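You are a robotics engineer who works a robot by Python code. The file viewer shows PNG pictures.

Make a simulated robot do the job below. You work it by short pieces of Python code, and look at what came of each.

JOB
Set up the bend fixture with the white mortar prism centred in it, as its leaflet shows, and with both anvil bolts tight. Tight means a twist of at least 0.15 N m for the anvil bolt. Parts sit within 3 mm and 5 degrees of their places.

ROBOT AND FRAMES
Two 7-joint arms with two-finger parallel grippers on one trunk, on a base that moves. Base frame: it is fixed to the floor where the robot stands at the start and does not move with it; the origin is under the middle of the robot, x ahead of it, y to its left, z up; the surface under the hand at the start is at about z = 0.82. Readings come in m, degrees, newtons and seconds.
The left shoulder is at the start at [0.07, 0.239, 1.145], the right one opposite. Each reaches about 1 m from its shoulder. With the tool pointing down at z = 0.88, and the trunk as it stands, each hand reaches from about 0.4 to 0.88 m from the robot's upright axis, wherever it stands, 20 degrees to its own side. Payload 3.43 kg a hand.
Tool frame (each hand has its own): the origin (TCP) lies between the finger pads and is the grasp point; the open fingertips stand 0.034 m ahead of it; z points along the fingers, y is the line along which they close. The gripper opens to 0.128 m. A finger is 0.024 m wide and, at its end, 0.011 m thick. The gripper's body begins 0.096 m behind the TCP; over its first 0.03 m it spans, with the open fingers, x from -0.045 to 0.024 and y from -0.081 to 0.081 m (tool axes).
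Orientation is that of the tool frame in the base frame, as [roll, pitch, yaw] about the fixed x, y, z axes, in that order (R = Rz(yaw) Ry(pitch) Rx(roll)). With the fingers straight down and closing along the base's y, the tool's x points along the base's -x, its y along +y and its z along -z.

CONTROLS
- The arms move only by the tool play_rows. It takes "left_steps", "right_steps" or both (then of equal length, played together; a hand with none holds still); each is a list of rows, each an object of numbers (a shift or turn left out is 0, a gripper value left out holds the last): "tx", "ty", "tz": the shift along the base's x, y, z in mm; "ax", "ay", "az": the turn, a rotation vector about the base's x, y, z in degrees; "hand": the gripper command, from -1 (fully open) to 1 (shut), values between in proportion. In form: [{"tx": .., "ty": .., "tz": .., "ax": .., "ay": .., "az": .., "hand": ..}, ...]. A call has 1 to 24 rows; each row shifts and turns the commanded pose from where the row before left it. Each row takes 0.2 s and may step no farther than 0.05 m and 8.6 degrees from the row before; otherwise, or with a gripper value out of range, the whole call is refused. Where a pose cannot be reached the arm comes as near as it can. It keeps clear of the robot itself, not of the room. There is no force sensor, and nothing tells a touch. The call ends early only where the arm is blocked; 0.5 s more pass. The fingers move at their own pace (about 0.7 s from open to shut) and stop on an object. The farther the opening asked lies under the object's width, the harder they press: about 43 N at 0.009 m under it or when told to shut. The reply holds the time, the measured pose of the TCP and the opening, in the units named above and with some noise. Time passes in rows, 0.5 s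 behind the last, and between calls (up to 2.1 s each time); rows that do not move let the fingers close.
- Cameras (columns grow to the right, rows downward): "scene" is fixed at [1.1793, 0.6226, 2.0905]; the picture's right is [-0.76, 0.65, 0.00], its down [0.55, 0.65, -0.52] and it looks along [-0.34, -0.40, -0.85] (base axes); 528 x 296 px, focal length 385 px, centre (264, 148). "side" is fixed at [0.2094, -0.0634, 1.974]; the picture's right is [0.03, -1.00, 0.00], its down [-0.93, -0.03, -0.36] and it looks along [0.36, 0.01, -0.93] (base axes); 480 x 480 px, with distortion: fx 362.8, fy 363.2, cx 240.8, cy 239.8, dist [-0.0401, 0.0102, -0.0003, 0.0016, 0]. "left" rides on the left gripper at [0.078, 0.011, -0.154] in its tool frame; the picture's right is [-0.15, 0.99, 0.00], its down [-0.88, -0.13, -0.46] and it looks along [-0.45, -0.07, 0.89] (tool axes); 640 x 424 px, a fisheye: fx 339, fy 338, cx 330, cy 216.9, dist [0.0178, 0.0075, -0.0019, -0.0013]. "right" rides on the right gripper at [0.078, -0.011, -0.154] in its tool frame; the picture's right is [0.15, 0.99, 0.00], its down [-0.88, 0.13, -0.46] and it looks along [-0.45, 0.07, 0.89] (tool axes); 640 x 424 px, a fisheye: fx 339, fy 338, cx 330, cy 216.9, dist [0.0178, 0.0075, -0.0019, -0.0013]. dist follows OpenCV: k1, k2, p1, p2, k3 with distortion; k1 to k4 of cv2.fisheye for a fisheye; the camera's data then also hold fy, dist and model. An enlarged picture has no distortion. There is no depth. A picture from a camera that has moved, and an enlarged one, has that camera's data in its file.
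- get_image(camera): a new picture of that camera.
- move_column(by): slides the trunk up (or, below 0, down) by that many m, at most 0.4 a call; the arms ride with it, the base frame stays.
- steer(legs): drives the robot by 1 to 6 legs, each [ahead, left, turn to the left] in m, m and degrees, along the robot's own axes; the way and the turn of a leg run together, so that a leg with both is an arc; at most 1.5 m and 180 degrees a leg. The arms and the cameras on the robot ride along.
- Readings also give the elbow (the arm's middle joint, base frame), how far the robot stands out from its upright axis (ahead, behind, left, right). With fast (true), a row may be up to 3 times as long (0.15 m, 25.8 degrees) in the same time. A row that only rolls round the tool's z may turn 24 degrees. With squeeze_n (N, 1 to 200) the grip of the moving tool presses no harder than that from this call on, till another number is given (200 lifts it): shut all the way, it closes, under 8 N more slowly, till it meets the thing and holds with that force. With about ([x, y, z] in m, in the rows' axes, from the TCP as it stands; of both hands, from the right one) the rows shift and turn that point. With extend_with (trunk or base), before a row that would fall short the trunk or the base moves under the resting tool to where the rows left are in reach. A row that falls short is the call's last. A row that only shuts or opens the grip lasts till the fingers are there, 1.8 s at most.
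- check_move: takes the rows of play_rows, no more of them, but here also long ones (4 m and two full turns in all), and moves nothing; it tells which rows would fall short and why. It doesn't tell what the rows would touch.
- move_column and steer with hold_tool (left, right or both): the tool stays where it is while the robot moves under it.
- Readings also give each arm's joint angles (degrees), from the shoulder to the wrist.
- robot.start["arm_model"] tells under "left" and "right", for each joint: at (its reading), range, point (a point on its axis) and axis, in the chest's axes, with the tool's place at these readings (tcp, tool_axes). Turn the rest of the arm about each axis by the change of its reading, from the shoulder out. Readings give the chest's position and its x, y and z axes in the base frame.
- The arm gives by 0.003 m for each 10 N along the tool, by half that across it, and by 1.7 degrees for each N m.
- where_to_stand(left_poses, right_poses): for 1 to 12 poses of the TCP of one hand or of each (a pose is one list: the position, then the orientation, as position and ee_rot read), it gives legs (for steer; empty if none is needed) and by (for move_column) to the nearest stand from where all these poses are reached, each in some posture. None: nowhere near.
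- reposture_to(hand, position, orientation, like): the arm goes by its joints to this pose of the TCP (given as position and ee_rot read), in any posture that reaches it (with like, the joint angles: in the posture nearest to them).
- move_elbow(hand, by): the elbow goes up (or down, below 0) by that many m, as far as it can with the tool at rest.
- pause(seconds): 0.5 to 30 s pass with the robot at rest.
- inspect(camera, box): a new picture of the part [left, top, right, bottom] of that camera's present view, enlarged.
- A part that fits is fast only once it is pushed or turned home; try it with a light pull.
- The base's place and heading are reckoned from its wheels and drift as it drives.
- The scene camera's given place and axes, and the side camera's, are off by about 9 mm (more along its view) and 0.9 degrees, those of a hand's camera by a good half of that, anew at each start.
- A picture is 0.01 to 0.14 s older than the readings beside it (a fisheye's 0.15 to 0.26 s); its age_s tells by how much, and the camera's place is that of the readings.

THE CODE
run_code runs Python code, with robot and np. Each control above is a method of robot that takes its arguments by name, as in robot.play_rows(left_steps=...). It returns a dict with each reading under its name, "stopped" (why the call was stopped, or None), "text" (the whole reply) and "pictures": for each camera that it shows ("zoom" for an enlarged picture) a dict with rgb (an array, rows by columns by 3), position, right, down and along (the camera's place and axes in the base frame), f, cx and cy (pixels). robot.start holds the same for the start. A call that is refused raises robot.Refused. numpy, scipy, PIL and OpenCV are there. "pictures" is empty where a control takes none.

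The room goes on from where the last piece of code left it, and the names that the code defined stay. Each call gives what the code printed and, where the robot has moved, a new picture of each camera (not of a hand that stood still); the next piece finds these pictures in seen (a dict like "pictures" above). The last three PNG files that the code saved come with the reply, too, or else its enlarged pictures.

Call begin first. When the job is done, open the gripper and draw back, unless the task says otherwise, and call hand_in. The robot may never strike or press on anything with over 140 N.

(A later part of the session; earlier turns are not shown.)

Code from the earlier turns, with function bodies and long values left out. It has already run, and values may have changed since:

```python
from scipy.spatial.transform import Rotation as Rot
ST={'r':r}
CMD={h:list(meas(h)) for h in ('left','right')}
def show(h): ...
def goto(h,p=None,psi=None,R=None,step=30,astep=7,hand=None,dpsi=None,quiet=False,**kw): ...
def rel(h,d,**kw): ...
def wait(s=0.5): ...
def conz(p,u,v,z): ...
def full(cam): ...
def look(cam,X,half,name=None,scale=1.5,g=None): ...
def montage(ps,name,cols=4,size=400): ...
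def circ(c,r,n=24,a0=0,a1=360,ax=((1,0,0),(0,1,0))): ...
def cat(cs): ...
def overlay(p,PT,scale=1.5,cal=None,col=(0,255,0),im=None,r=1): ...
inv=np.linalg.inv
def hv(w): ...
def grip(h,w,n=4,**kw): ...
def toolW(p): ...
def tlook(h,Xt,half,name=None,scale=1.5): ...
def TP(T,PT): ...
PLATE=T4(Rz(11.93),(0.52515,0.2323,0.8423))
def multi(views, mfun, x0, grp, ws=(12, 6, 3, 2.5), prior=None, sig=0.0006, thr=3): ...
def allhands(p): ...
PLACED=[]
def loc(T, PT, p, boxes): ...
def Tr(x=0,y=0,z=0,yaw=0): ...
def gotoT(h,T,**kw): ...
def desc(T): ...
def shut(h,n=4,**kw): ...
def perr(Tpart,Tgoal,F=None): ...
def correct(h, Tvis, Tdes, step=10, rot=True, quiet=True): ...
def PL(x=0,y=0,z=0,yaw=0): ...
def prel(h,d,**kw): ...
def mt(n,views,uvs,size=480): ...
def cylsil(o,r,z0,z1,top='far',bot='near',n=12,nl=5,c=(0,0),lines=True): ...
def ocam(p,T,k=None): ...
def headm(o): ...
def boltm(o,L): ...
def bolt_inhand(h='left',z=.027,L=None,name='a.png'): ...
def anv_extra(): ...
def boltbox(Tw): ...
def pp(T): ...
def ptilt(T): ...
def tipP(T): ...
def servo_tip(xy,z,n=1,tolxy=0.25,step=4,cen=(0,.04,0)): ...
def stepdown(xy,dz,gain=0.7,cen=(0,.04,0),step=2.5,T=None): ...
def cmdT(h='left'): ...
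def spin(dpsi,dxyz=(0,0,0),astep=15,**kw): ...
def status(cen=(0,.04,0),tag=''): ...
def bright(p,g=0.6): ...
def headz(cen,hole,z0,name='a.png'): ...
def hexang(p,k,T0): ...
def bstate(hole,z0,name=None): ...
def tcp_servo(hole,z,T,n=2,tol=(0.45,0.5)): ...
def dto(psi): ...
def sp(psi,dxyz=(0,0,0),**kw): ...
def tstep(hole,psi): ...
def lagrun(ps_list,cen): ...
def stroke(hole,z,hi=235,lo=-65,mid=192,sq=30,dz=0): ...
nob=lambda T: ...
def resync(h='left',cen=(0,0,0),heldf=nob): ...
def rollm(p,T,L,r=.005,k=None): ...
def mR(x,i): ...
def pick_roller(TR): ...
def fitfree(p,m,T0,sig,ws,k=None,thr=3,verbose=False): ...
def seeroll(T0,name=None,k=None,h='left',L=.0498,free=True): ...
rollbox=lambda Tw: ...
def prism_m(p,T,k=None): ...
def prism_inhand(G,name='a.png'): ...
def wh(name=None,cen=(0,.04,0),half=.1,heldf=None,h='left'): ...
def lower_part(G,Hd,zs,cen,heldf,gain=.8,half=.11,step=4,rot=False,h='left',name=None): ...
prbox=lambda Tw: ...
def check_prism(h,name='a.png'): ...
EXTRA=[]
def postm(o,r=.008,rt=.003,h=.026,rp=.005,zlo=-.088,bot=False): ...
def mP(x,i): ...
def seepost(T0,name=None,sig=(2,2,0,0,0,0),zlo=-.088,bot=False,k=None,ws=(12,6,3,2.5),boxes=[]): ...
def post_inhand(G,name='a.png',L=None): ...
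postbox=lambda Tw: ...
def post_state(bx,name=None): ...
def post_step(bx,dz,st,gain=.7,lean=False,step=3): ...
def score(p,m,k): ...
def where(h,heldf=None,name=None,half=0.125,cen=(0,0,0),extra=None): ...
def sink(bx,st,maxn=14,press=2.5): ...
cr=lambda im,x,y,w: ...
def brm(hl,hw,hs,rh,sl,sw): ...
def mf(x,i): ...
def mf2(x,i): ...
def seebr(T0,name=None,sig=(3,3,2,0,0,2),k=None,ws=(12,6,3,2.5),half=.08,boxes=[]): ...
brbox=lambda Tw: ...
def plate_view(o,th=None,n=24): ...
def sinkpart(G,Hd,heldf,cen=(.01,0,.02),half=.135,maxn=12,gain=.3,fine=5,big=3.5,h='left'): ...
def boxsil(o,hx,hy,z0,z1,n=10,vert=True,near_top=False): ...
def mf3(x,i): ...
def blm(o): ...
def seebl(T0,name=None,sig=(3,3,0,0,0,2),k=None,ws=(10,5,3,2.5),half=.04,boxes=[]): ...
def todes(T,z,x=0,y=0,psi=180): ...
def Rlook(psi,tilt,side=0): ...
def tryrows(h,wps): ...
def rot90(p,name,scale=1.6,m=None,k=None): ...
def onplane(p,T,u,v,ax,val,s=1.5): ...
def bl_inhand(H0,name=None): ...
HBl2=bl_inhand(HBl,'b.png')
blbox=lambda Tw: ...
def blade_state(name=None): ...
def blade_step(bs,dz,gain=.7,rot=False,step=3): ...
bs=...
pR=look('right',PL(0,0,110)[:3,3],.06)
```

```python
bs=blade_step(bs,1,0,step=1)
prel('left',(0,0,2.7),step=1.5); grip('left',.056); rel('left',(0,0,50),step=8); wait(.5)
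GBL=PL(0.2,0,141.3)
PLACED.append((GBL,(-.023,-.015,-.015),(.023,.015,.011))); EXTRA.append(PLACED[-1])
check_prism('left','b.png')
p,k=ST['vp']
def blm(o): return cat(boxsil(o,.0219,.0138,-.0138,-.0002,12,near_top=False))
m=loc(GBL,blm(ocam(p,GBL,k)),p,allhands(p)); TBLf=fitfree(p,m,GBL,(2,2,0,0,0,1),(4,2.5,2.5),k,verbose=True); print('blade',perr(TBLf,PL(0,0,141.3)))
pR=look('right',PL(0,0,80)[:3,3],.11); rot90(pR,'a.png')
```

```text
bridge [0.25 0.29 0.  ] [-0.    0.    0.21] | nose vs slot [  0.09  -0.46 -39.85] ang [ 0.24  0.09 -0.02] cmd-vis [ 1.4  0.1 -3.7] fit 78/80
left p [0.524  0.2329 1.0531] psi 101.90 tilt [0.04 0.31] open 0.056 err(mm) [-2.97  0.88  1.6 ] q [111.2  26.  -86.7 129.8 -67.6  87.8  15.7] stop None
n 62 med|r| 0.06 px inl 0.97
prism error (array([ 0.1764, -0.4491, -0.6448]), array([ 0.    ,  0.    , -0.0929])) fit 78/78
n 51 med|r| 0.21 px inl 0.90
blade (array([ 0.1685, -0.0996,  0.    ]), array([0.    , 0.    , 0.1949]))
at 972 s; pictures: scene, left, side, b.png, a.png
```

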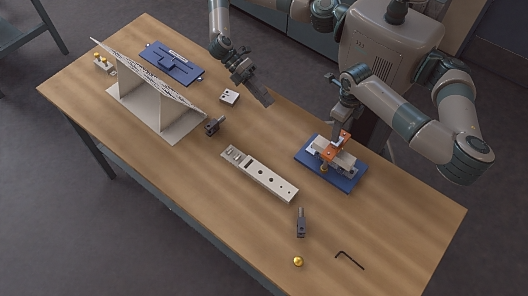

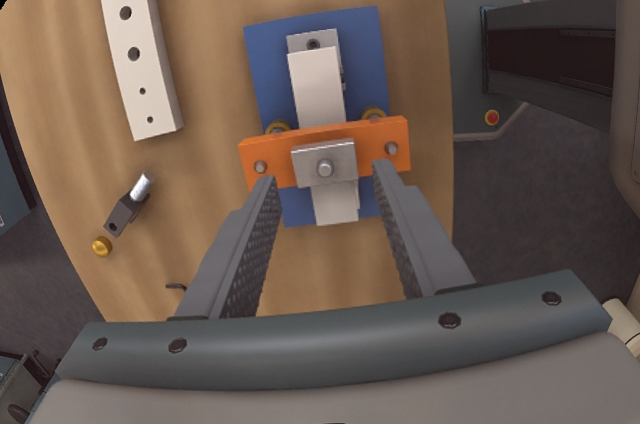

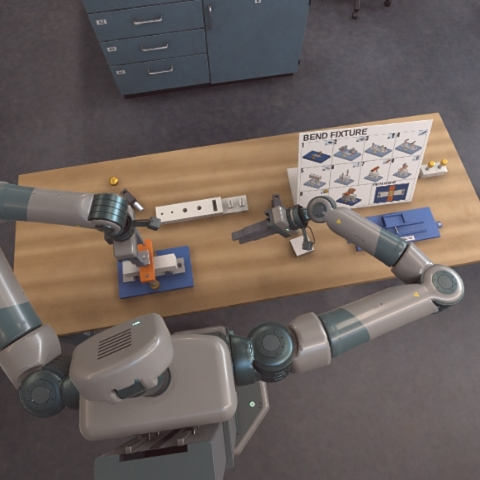

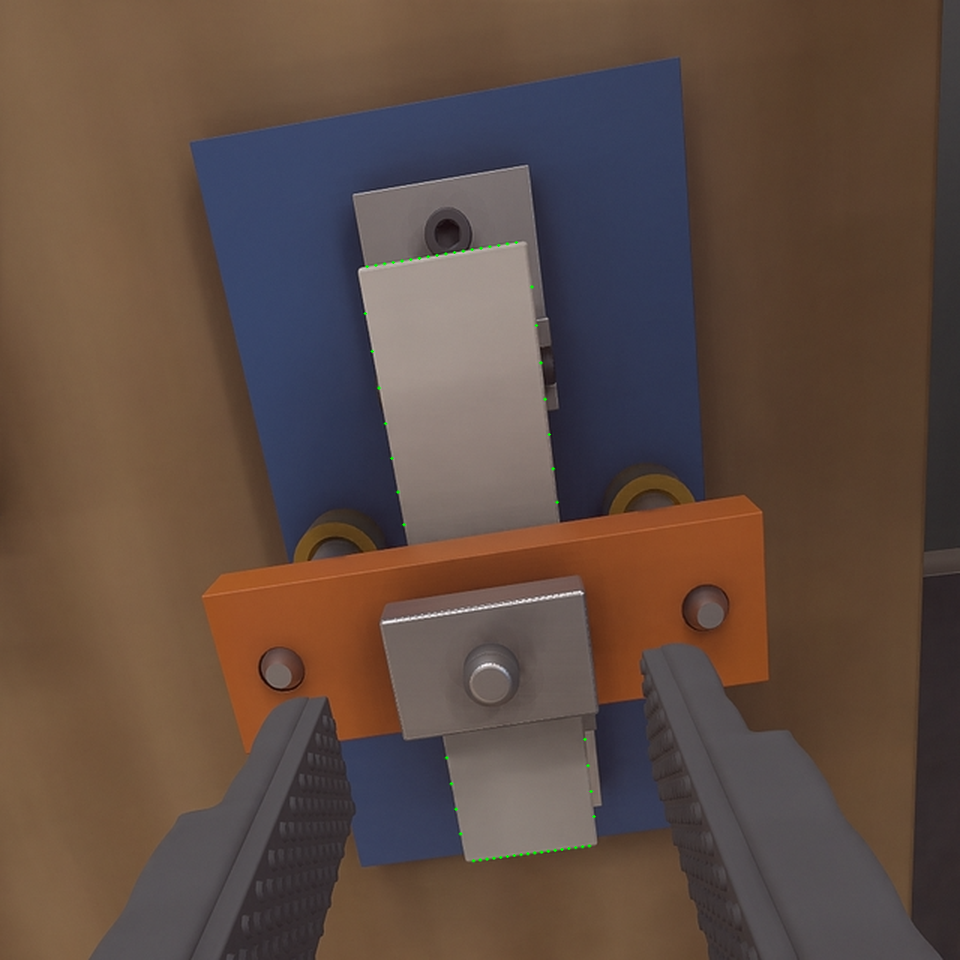

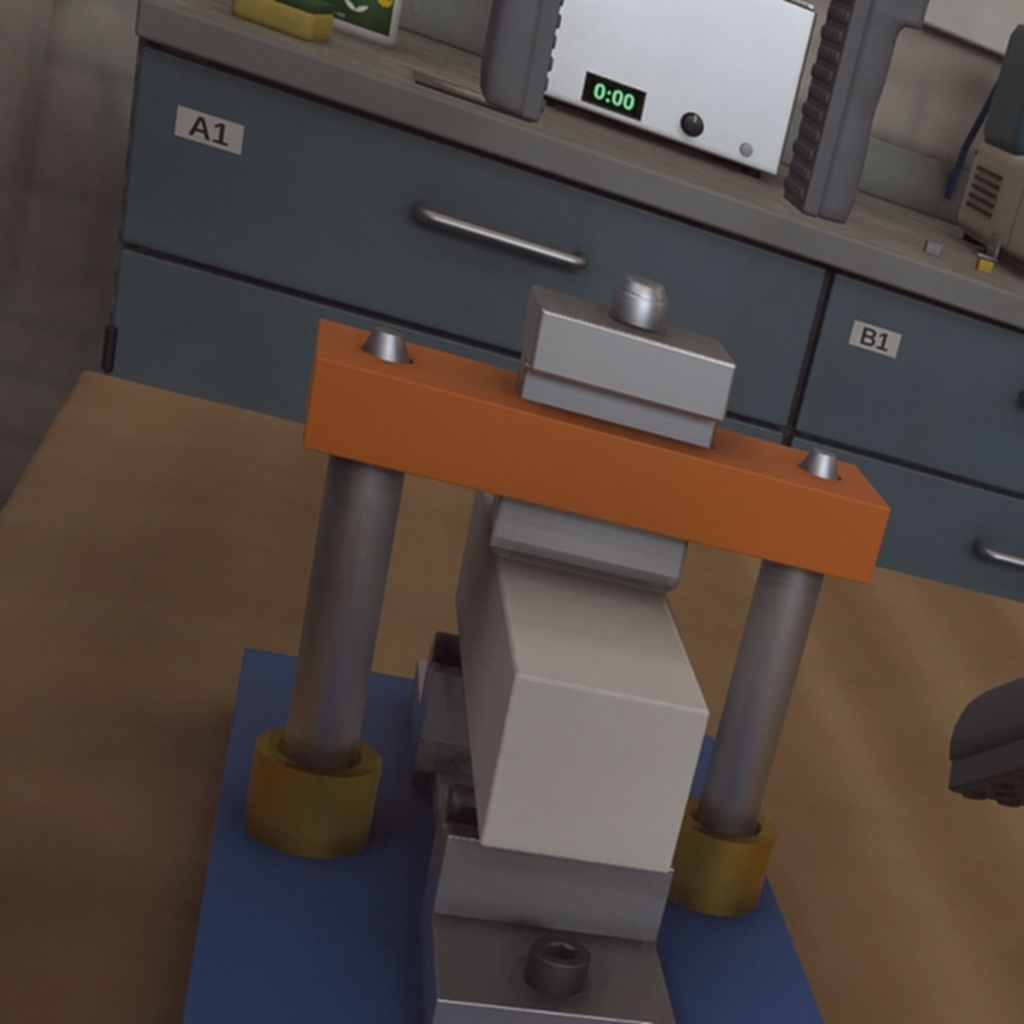

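```python
rel('left',(0,0,25),quiet=True); grip('left',.07)
CC=np.array([.857,.422,.83]); VC=[]
goto('left',(.75,.38,1.07),psi=102,quiet=True)
goto('left',(.85,.38,.97),psi=102); wait(.5); VC.append(look('left',CC,.04))
goto('left',(.815,.40,.96),psi=45); wait(.5); VC.append(look('left',CC,.04))
goto('left',(.81,.43,.95),psi=-5); wait(.5); VC.append(look('left',CC,.04))
goto('left',(.86,.40,.95),psi=130); wait(.5); VC.append(look('left',CC,.04))
montage(VC,'a.png',2,640)
pR=look('right',CC,.06); rot90(pR,'b.png')
```

```text
left p [0.8477 0.3805 0.9721] psi 101.80 tilt [-0.12  0.08] open 0.0697 err(mm) [-2.3  0.5  2.1] q [ 97.1  22.1 -93.1  67.8 -83.9  92.  -42.5] stop None
left p [0.8141 0.4007 0.96  ] psi 44.90 tilt [ 0.14 -0.28] open 0.0697 err(mm) [-0.9  0.7  0. ] q [ 95.9  28.5 -92.2  78.  -85.1  91.2 -95.7] stop None
left p [0.8085 0.4299 0.9514] psi -5.00 tilt [-0.42 -0.16] open 0.0697 err(mm) [-1.5 -0.1  1.4] q [  94.3   31.1  -90.8   78.   -86.6   92.2 -148.1] stop None
left p [0.8587 0.3988 0.9511] psi 129.60 tilt [-0.14  0.01] open 0.0697 err(mm) [-1.3 -1.2  1.1] q [ 95.2  22.3 -93.3  64.5 -85.2  90.7 -18.3] stop None
at 989 s; pictures: scene, left, side, a.png, b.png
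```

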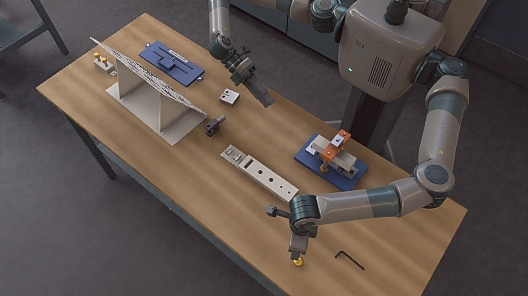

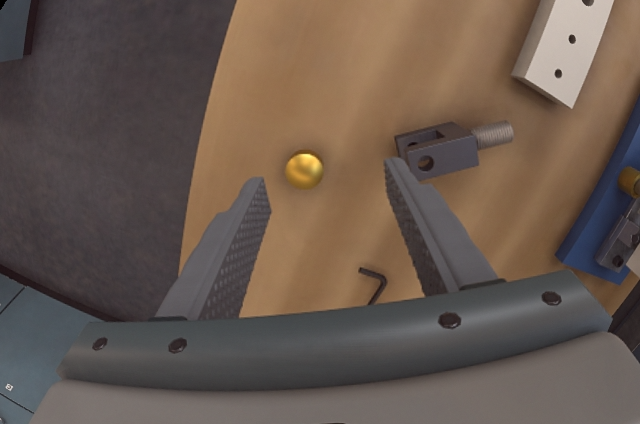

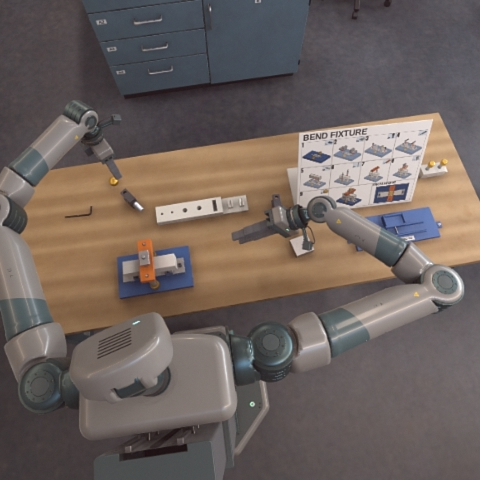

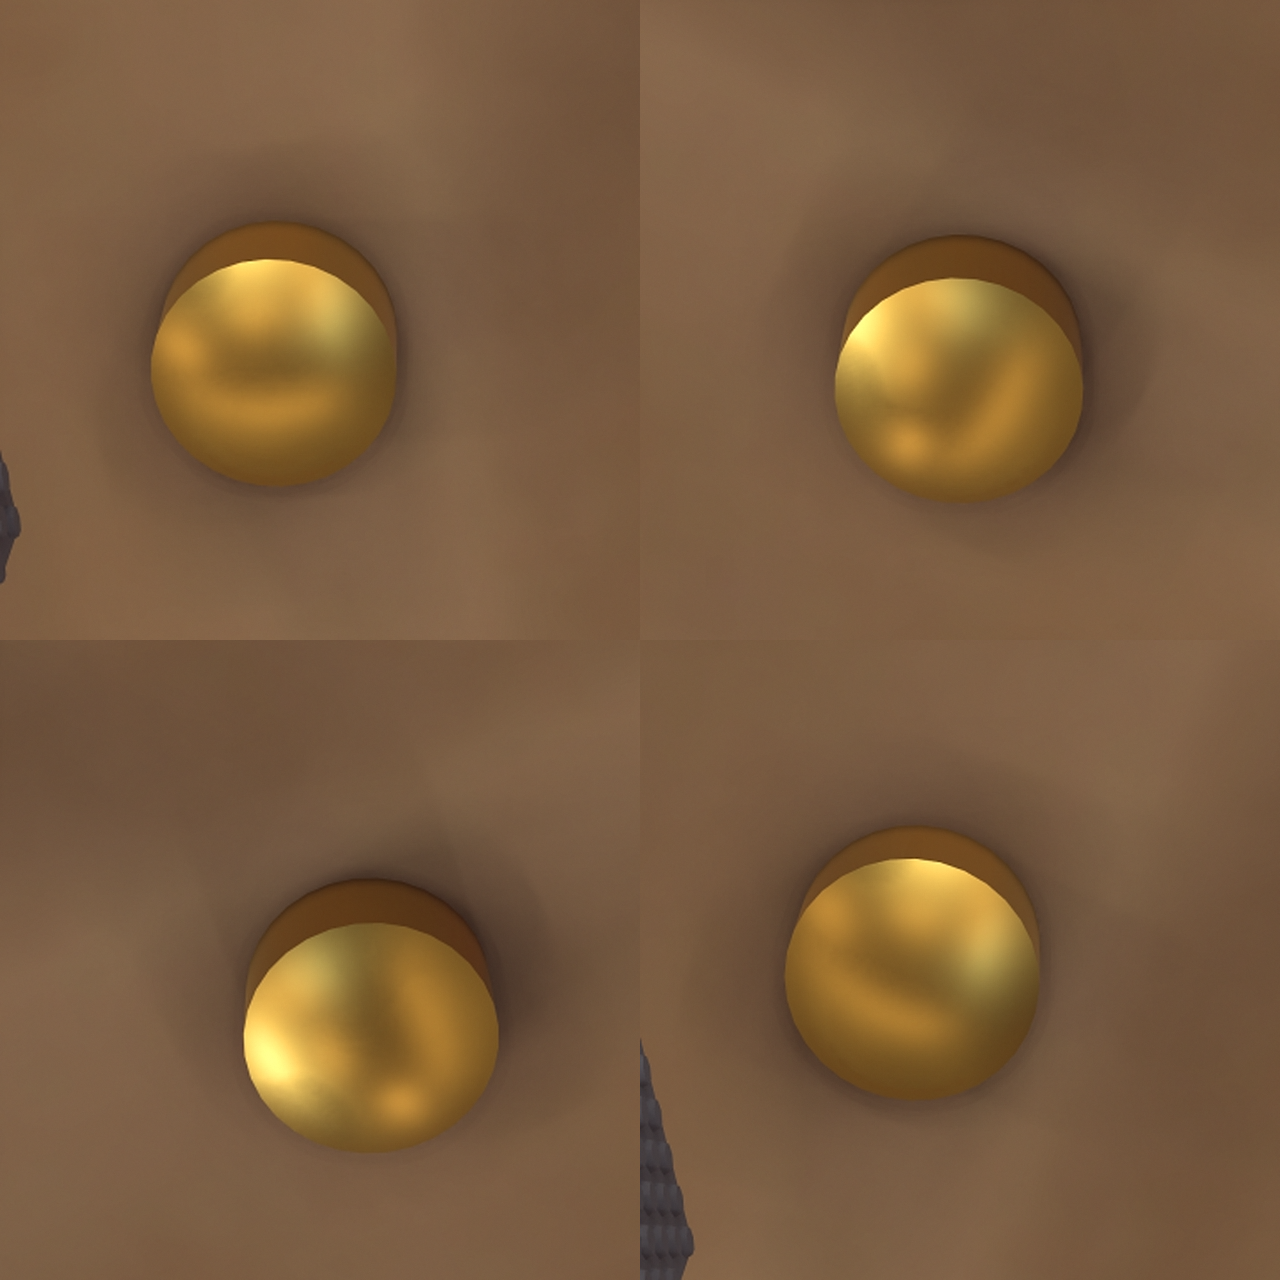

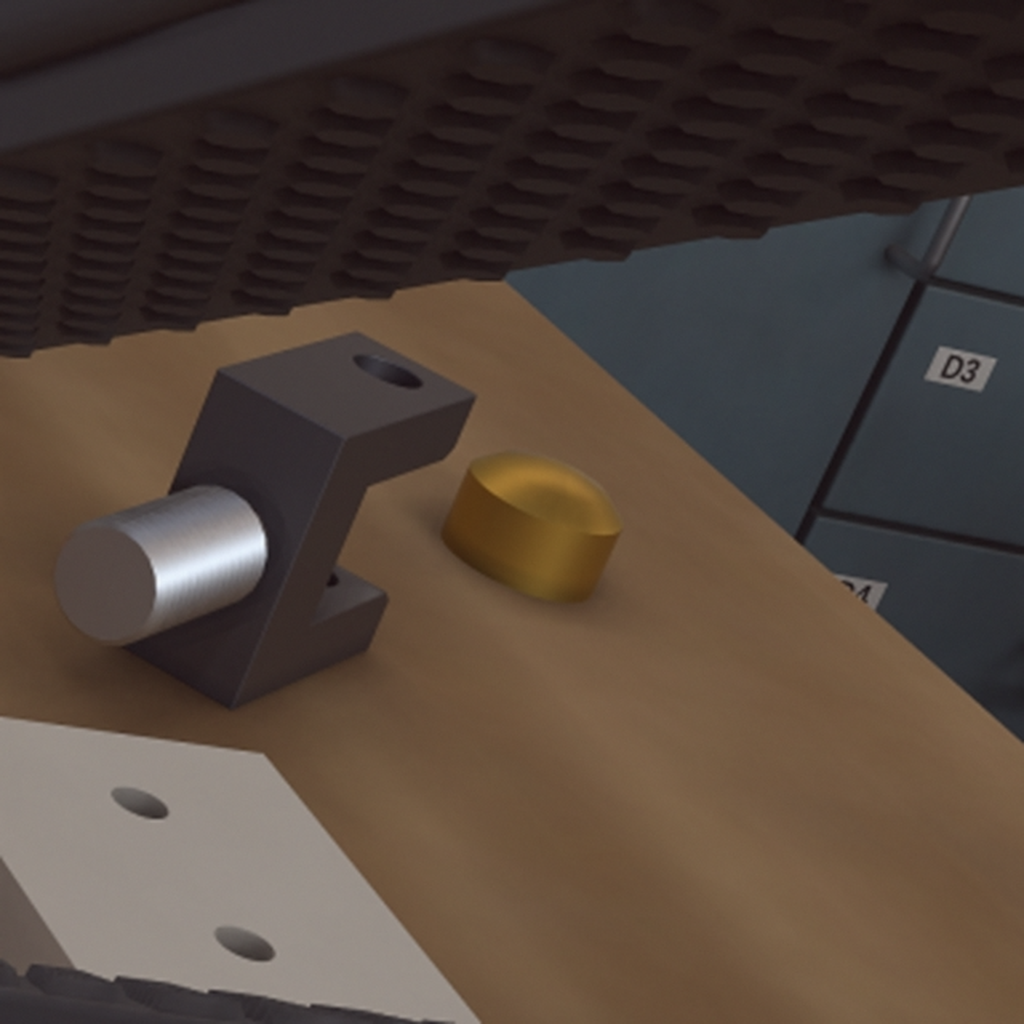

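```python
c0=mt('rim',VC,[(274,373),(959,390),(371,1037),(912,979)],640)
def capm(o,r=.015,h=.012,n=16): return cat([circ((0,0,0),r,2*n)]+cylsil(o,r,-h,0,top=None,bot='near',n=n,lines=False))
def mf4(x,i):
    T=Tr(*(x[:3]/1000)); return TP(T,capm(ocam(VC[i],T),x[3]/1000,x[4]/1000))
x,ks=multi(VC,mf4,np.r_[c0*1000,15,12],[0,1,2,3],ws=(10,5,2.5,2.5)); print(x.round(2)); XC=x.copy()
montage([overlay(p,mf4(x,i),1,ks[i]) for i,p in enumerate(VC)],'a.png',2,560)
g=full('left')
for uv in ((394,141),(402,165),(416,183),(405,133)): print(uv,conz(g,*uv,.86).round(3),conz(g,*uv,.821).round(3))
```

```text
rim [863.2 425.7 837. ] [0.3 1.  1.9 1.2]
n 203 med|r| 0.11 px inl 0.94
[863.06 423.98 840.35  15.76  14.94]
(394, 141) [0.821 0.36  0.86 ] [0.809 0.364 0.821]
(402, 165) [0.805 0.372 0.86 ] [0.79  0.379 0.821]
(416, 183) [0.786 0.379 0.86 ] [0.769 0.386 0.821]
(405, 133) [0.818 0.35  0.86 ] [0.805 0.353 0.821]
at 989 s; pictures: a.png
```

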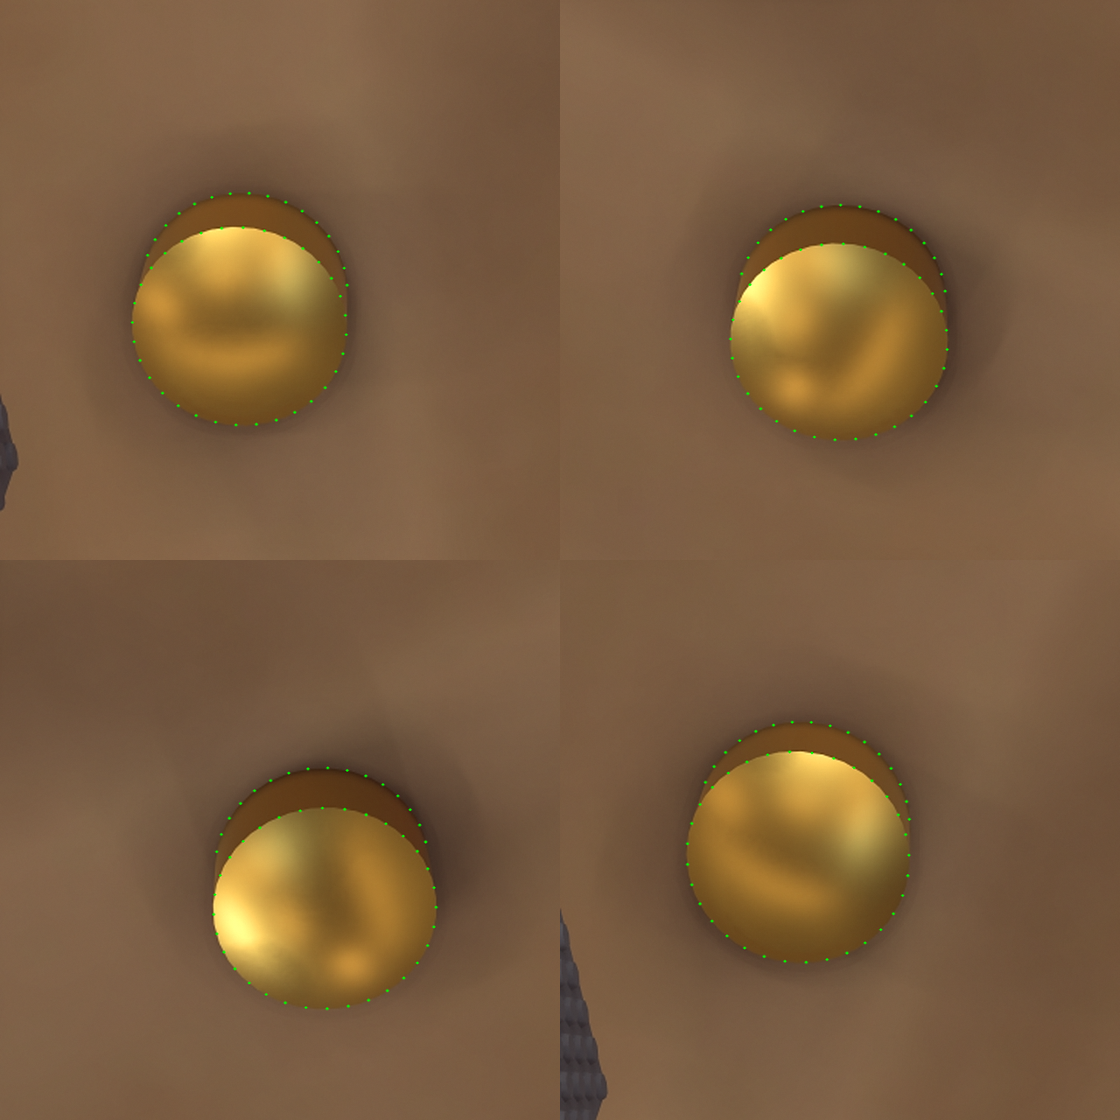

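```python
TC=Tr(.8640,.4255,.8363)
def seecap(T0,name=None,sig=(3,3,3,0,0,0),k=None,ws=(20,10,5,3,2.5),half=.035,boxes=[]):
    p=look('left',(T0@[0,0,-.004,1])[:3],half); m=loc(T0,capm(ocam(p,T0,k),.016,.0151),p,allhands(p)+boxes)
    T=fitfree(p,m,T0,sig,ws,k,thr=2,verbose=True)
    if name: overlay(p,TP(T,m),1.5,k).save(name)
    return T,toolW(p)
goto('left',(.864,.4255,.95),psi=55,hand=hv(.054),quiet=True); gotoT('left',todes(TC,65,psi=55),step=15); wait(.5)
T,Tw=seecap(TC,'a.png'); print(desc(T),'| tool in part',desc(inv(T)@Tw))
```

```text
left p [0.8643 0.4254 0.9021] psi 54.70 tilt [ 0.05 -0.28] open 0.0536 err(mm) [ 0.3 -0.1  0.8] q [ 90.5  23.7 -92.1  62.4 -88.6  88.1 -96.5] stop None
n 51 med|r| 0.10 px inl 0.90
p [863.71 427.8  835.59] yaw 0.00 tilt [0. 0.] | tool in part p [ 0.55 -0.77 67.2 ] yaw -125.15 tilt [ 0.1  -0.25]
at 993 s; pictures: scene, left, side, a.png
```

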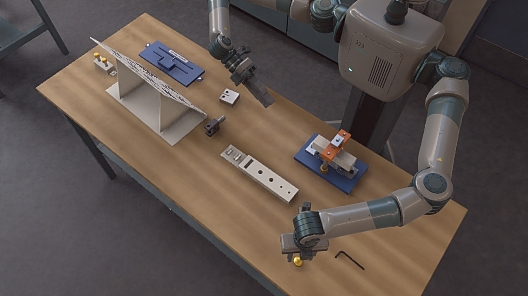

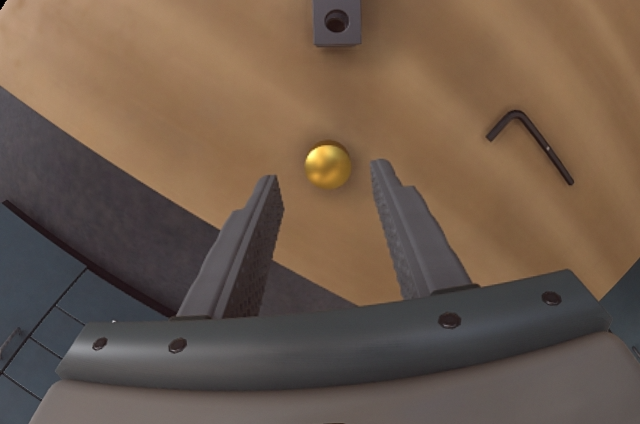

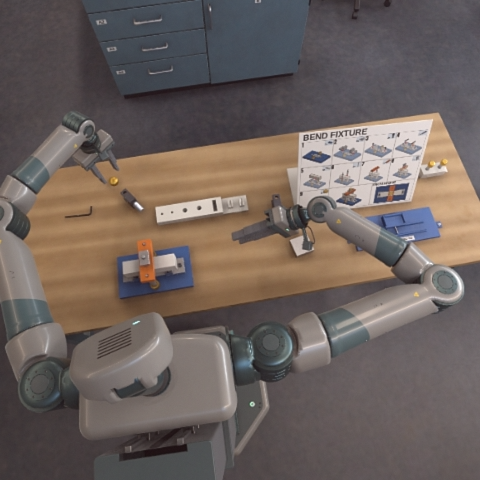

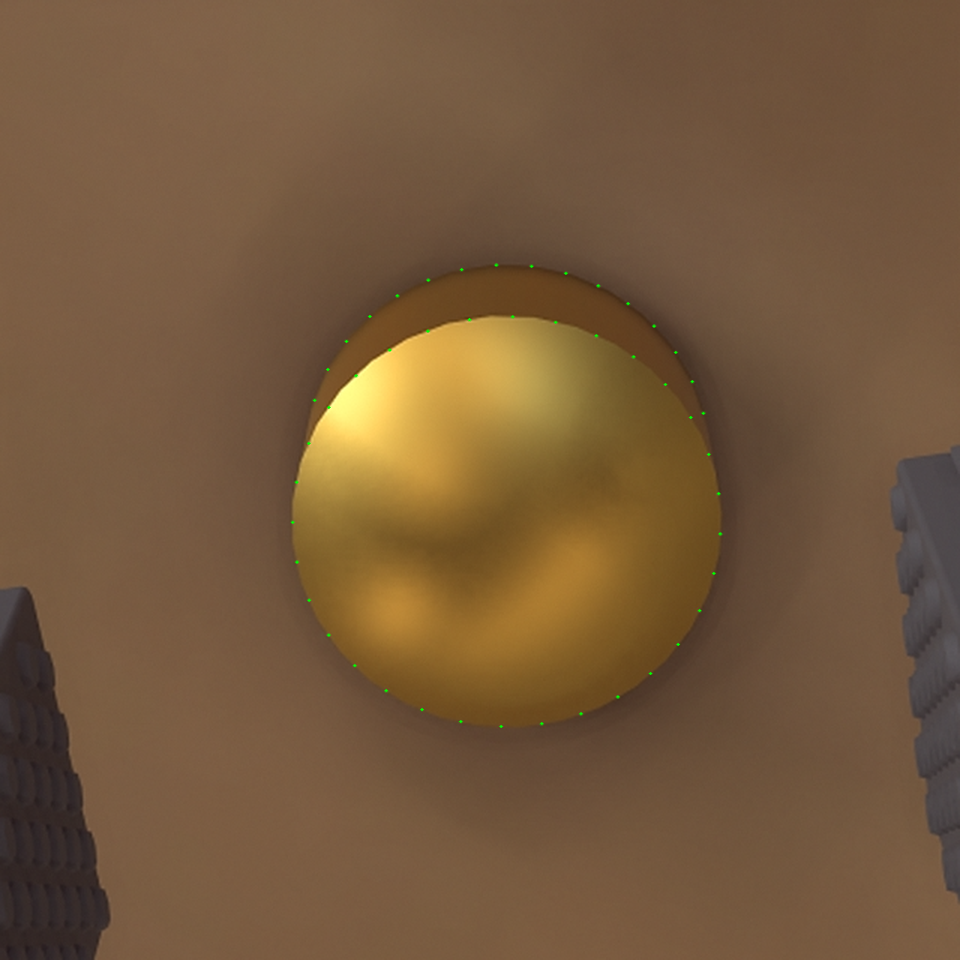

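```python
TC=T.copy()
correct('left',Tw,todes(T,38,psi=55),step=10); wait(.5)
T,Tw=seecap(TC,ws=(14,7,3,2.5)); print(desc(T),'tool in part',desc(inv(T)@Tw))
correct('left',Tw,todes(T,27,psi=55),step=5,rot=False); wait(.5)
T,Tw=seecap(TC,ws=(14,7,3,2.5)); print(desc(T),'tool in part',desc(inv(T)@Tw))
d=(inv(T)@Tw)[:3,3]*1000; rel('left',(-.6*d[0],-.6*d[1],22-d[2]),step=2.5,quiet=True); wait(.5)
T,Tw=seecap(TC,'b.png',ws=(14,7,3,2.5)); print(desc(T),'tool in part',desc(inv(T)@Tw))
d=(inv(T)@Tw)[:3,3]*1000
if abs(d[2]-22)<1.5 and np.hypot(*d[:2])<2:
    shut('left',5,squeeze_n=25); show('left')
    T,Tw=seecap(T,'a.png',ws=(14,7,3,2.5)); print('tool in part',desc(inv(T)@Tw)); HC=inv(Tw)@T
```

```text
n 49 med|r| 0.11 px inl 0.90
p [864.75 426.62 836.06] yaw 0.00 tilt [0. 0.] tool in part p [-0.74 -0.52 37.65] yaw -125.09 tilt [ 0.15 -0.17]
n 19 med|r| 0.94 px inl 0.53
p [863.85 427.27 835.4 ] yaw 0.00 tilt [0. 0.] tool in part p [-0.48 -2.11 27.51] yaw -125.20 tilt [ 0.09 -0.23]
n 23 med|r| 0.61 px inl 0.70
p [862.85 426.35 838.01] yaw 0.00 tilt [0. 0.] tool in part p [ 0.45  0.77 18.57] yaw -125.17 tilt [ 0.08 -0.25]
at 998 s; pictures: scene, left, side, b.png
```

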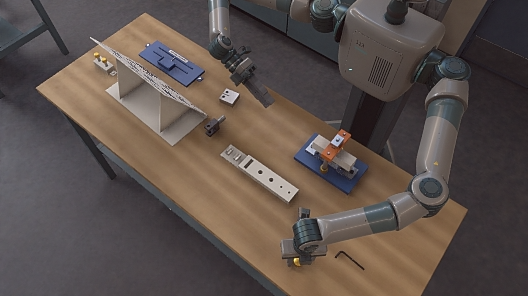

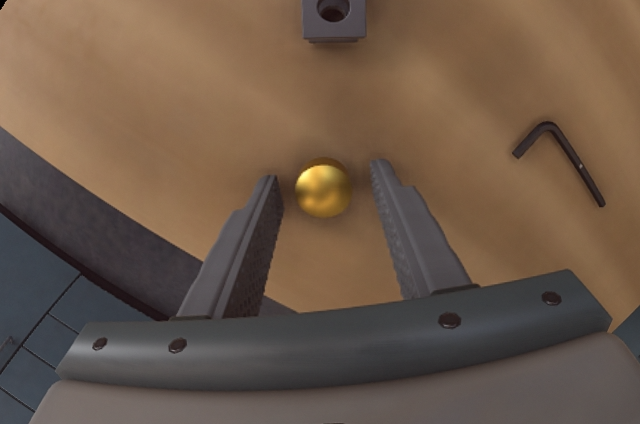

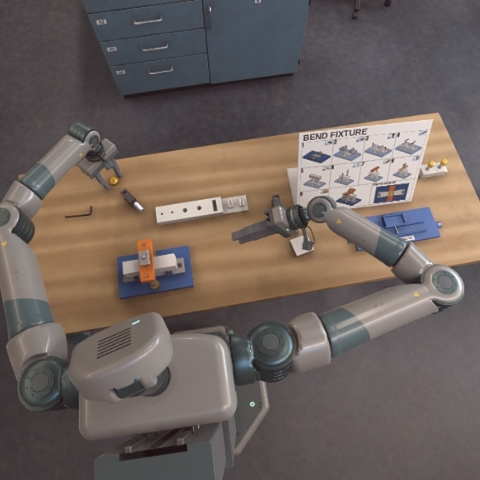

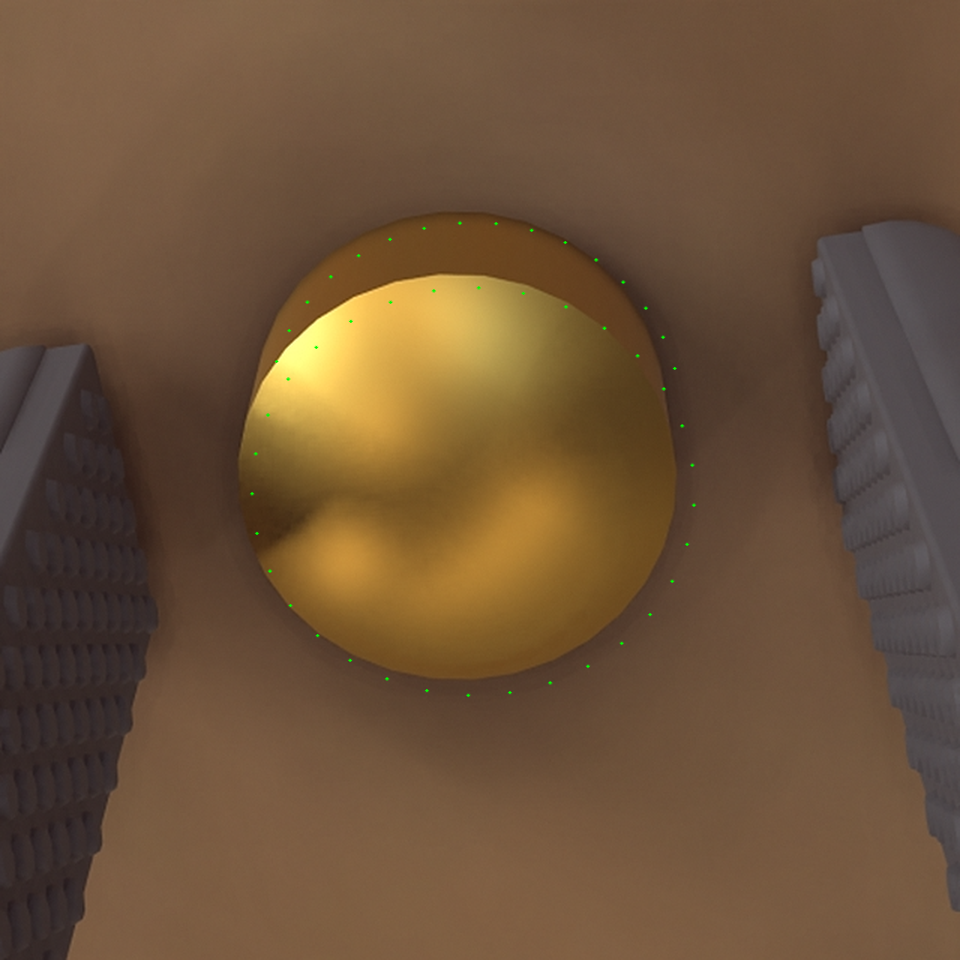

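```python
for i in range(2):
    T,Tw=seecap(TC,'b.png',ws=(30,20,10,5,3,2.5),sig=(4,4,2,0,0,0)); print(desc(T),'tool in part',desc(inv(T)@Tw))
show('left')
```

```text
n 50 med|r| 0.08 px inl 0.94
p [863.68 425.47 835.43] yaw 0.00 tilt [0. 0.] tool in part p [-0.37  1.65 21.14] yaw -125.17 tilt [ 0.08 -0.25]
n 50 med|r| 0.06 px inl 0.90
p [863.67 425.47 835.44] yaw 0.00 tilt [0. 0.] tool in part p [-0.37  1.65 21.13] yaw -125.17 tilt [ 0.08 -0.25]
left p [0.8638 0.4277 0.8573] psi 55.00 tilt [ 0.13 -0.34] open 0.0536 err(mm) [-0.68 -0.35  1.37] q [ 87.1  23.7 -93.2  61.9 -90.2  84.4 -96.9] stop None
at 998 s; pictures: b.png
```

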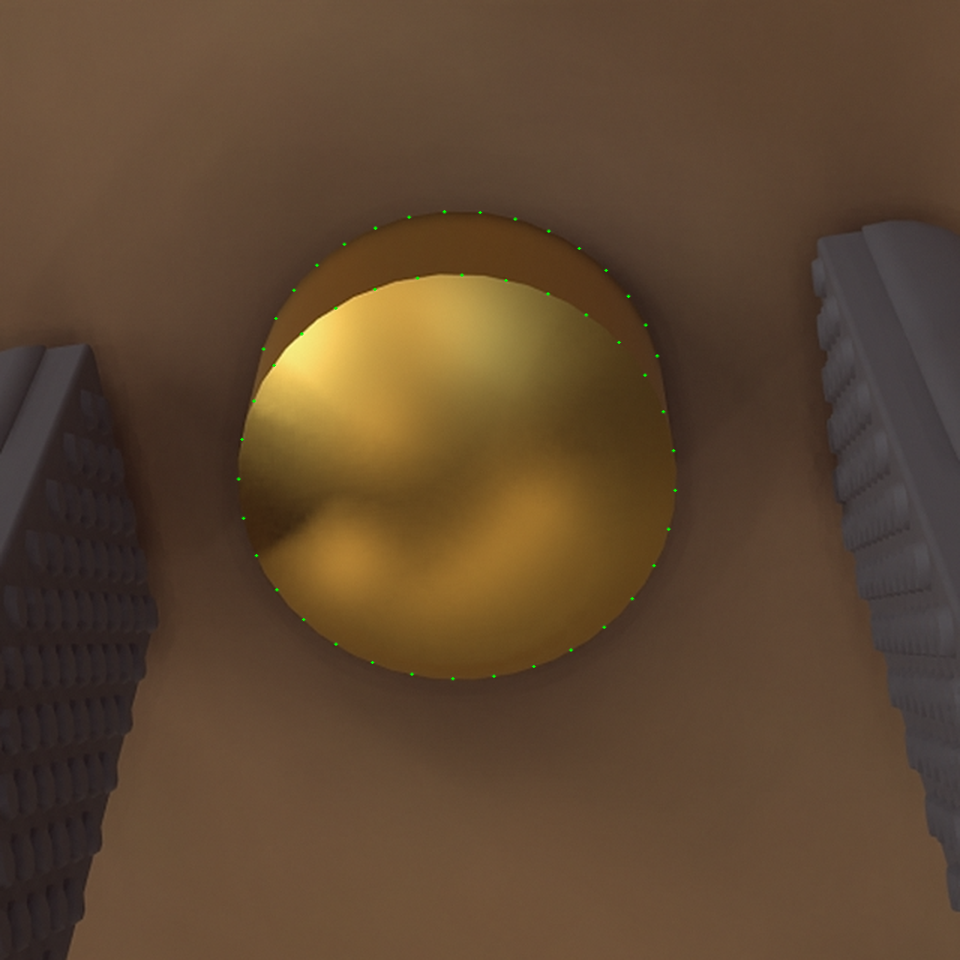

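```python
WS=(30,20,10,5,3,2.5)
rel('left',(0.3,-1.5,0.3),step=2,quiet=True); wait(.5)
T,Tw=seecap(T,None,ws=WS,sig=(4,4,2,0,0,0)); print('tool in part',desc(inv(T)@Tw))
shut('left',5,squeeze_n=25); show('left')
T,Tw=seecap(T,'b.png',ws=WS,sig=(4,4,0,0,0,0)); print('tool in part',desc(inv(T)@Tw)); HC=inv(Tw)@T
rel('left',(0,0,25),step=6); wait(.5)
def cap_inhand(H0,name=None,sig=(2,2,1,0,0,0)):
    Tw=toolW(full('left')); T,Tw=seecap(Tw@H0,name,ws=(14,7,3,2.5),sig=sig); H=inv(Tw)@T; print('cap in tool',(H[:3,3]*1000).round(2),'axis',np.degrees(H[:2,2]).round(2)); return H
print((HC[:3,3]*1000).round(2)); HC2=cap_inhand(HC,'a.png')
```

```text
n 49 med|r| 0.09 px inl 0.92
tool in part p [ 0.29  0.32 21.06] yaw -125.22 tilt [ 0.07 -0.22]
left p [0.8647 0.427  0.8556] psi 54.90 tilt [-0.2  -0.11] open 0.0316 err(mm) [-0.08  0.45 -0.63] q [ 87.1  23.2 -93.3  61.3 -90.1  84.8 -97. ] stop None
n 41 med|r| 0.14 px inl 0.90
tool in part p [ 0.18  0.21 20.67] yaw -125.17 tilt [-0.18  0.03]
left p [0.8629 0.426  0.8825] psi 54.90 tilt [-0.2  -0.11] open 0.0316 err(mm) [-1.88 -0.55  1.27] q [ 88.9  23.5 -92.7  62.1 -89.3  86.7 -96.6] stop None
[ 0.25 -0.04 20.67]
n 40 med|r| 0.17 px inl 1.00
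cap in tool [ 0.1  -0.06 21.03] axis [0.08 0.16]
at 1003 s; pictures: scene, left, side, b.png, a.png
```

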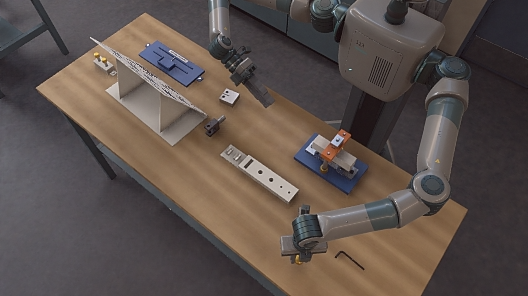

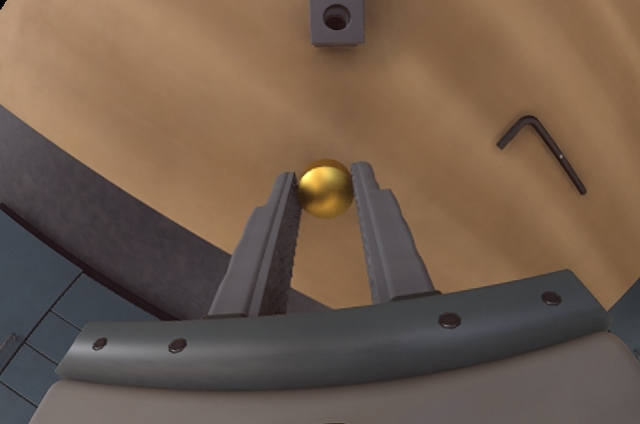

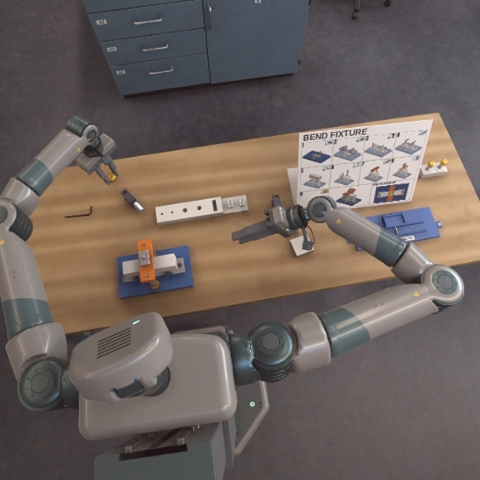

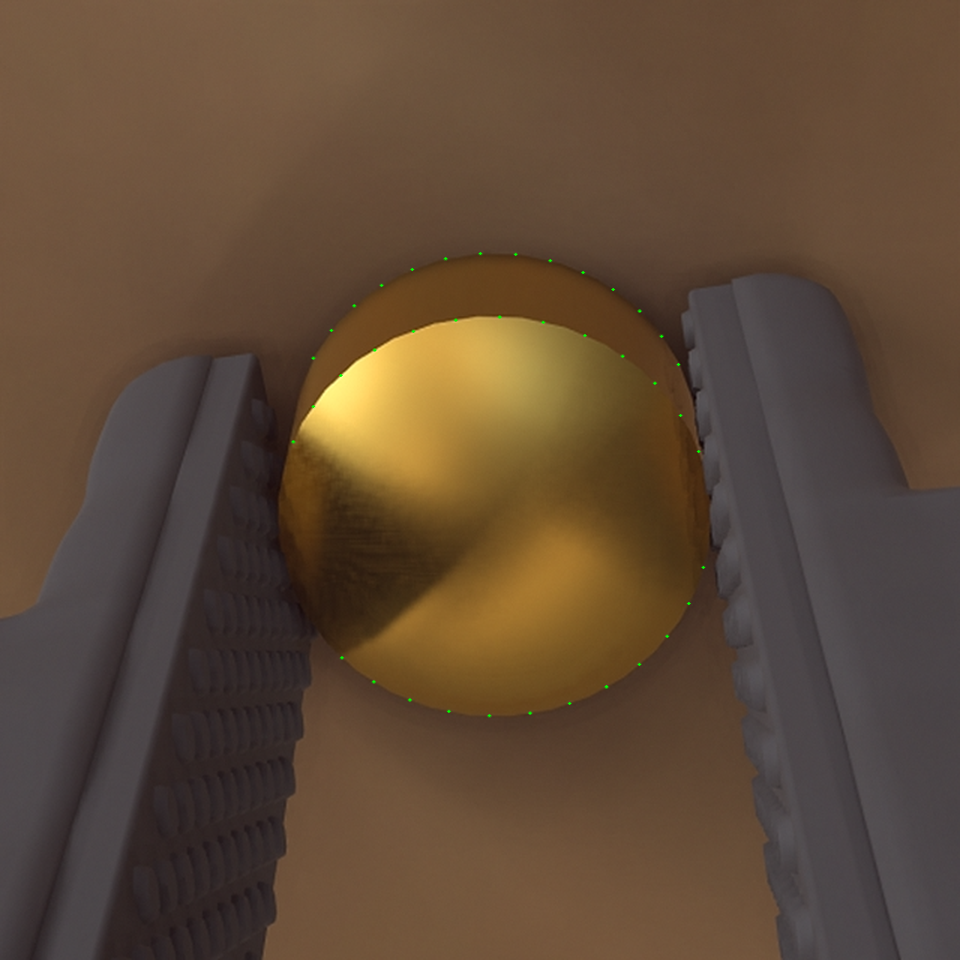

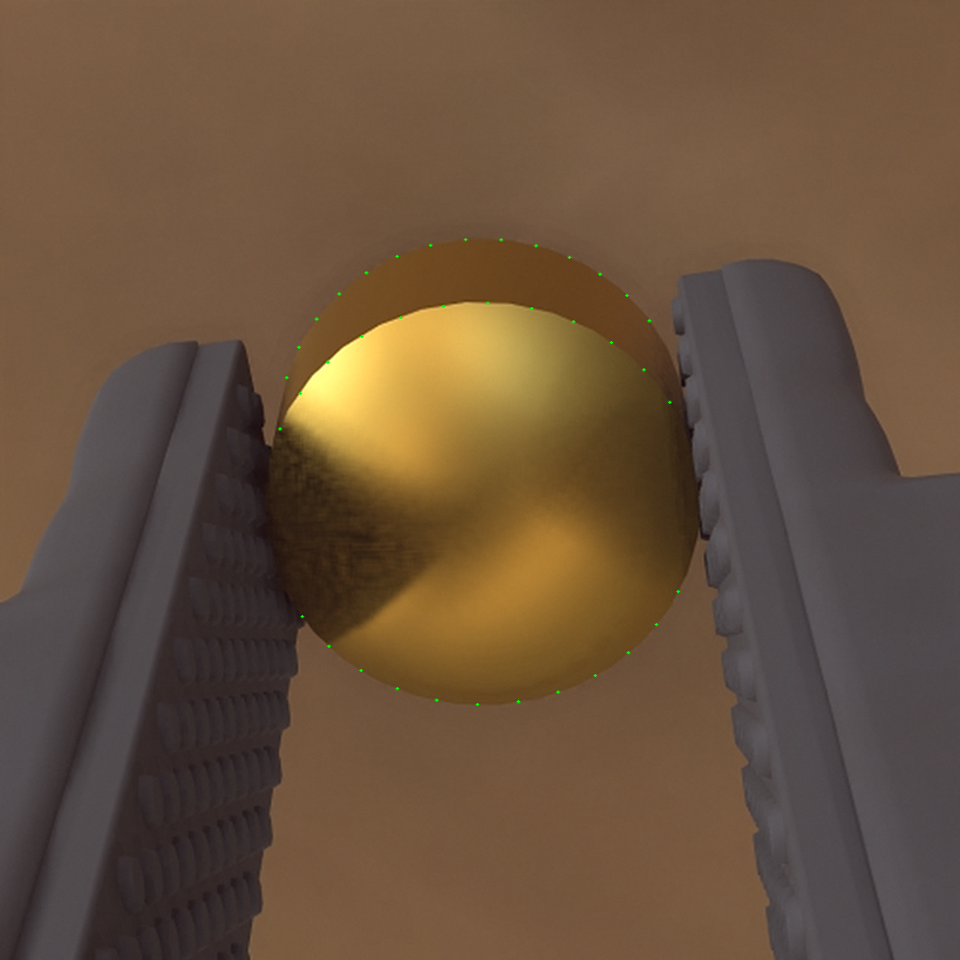

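```python
goto('left',(None,None,1.09),step=25,quiet=True)
goto('left',(.68,.32,1.09),psi=101.93,step=25,quiet=True)
goto('left',(PLATE[0,3],PLATE[1,3],1.09),step=20); goto('left',(None,None,1.062),step=8); wait(.5)
HC2=cap_inhand(HC2,None)
capbox=lambda Tw:[(Tw@HC2,(-.017,-.017,-.016),(.017,.017,.007))]
def cap_state(name=None):
    T,s_=wh(cen=(0,-.03,.02),heldf=capbox,half=.135)
    p2=look('left',GBL[:3,3],.04); T2=toolW(p2); G0=T2@inv(T)@GBL
    m=loc(G0,blm(ocam(p2,G0)),p2,allhands(p2)+capbox(T2))
    Tb=fitfree(p2,m,G0,(1.5,1.5,0,0,0,.5),(6,3.5,2.5,2.5),None,thr=2,verbose=False)
    if name: overlay(p2,TP(Tb,m),1.5).save(name)
    Tb=T@inv(T2)@Tb
    b=(inv(Tb)@T@HC2@[0,0,-.0151,1])[:3]*1000; b2=(inv(GBL)@T@HC2@[0,0,-.0151,1])[:3]*1000; tl=np.degrees((inv(PLATE)@T@HC2)[:2,2])
    print('blade',pp(Tb).round(2),len(m[0]),'| cap base vs head',b.round(2),'vs nominal',b2.round(2),'lean',tl.round(2),'cmd-vis',(pp(cmdT())-pp(T)).round(1),s_)
    return b,b2,tl,T
cs_=cap_state('a.png')
pR=look('right',PL(0,0,155)[:3,3],.05); rot90(pR,'b.png')
```

```text
left p [0.5245 0.2328 1.0919] psi 101.80 tilt [0.18 0.14] open 0.0316 err(mm) [-0.65  0.5   1.9 ] q [114.2  26.2 -84.1 127.2 -63.1  89.9  14. ] stop None
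left p [0.5244 0.2338 1.062 ] psi 101.80 tilt [0.18 0.14] open 0.0316 err(mm) [-0.75  1.5   0.  ] q [111.6  26.2 -85.8 129.3 -66.7  88.3  15.3] stop None
n 41 med|r| 0.11 px inl 0.98
cap in tool [ 0.17 -0.06 20.99] axis [0.08 0.16]
blade [  0.02  -0.15 141.3 ] 24 | cap base vs head [-0.01  0.12 43.19] vs nominal [-0.19 -0.02 43.19] lean [-0.29 -0.29] cmd-vis [ 0.2  0.  -0.9] fit 68/69
at 1012 s; pictures: scene, left, side, a.png, b.png
```

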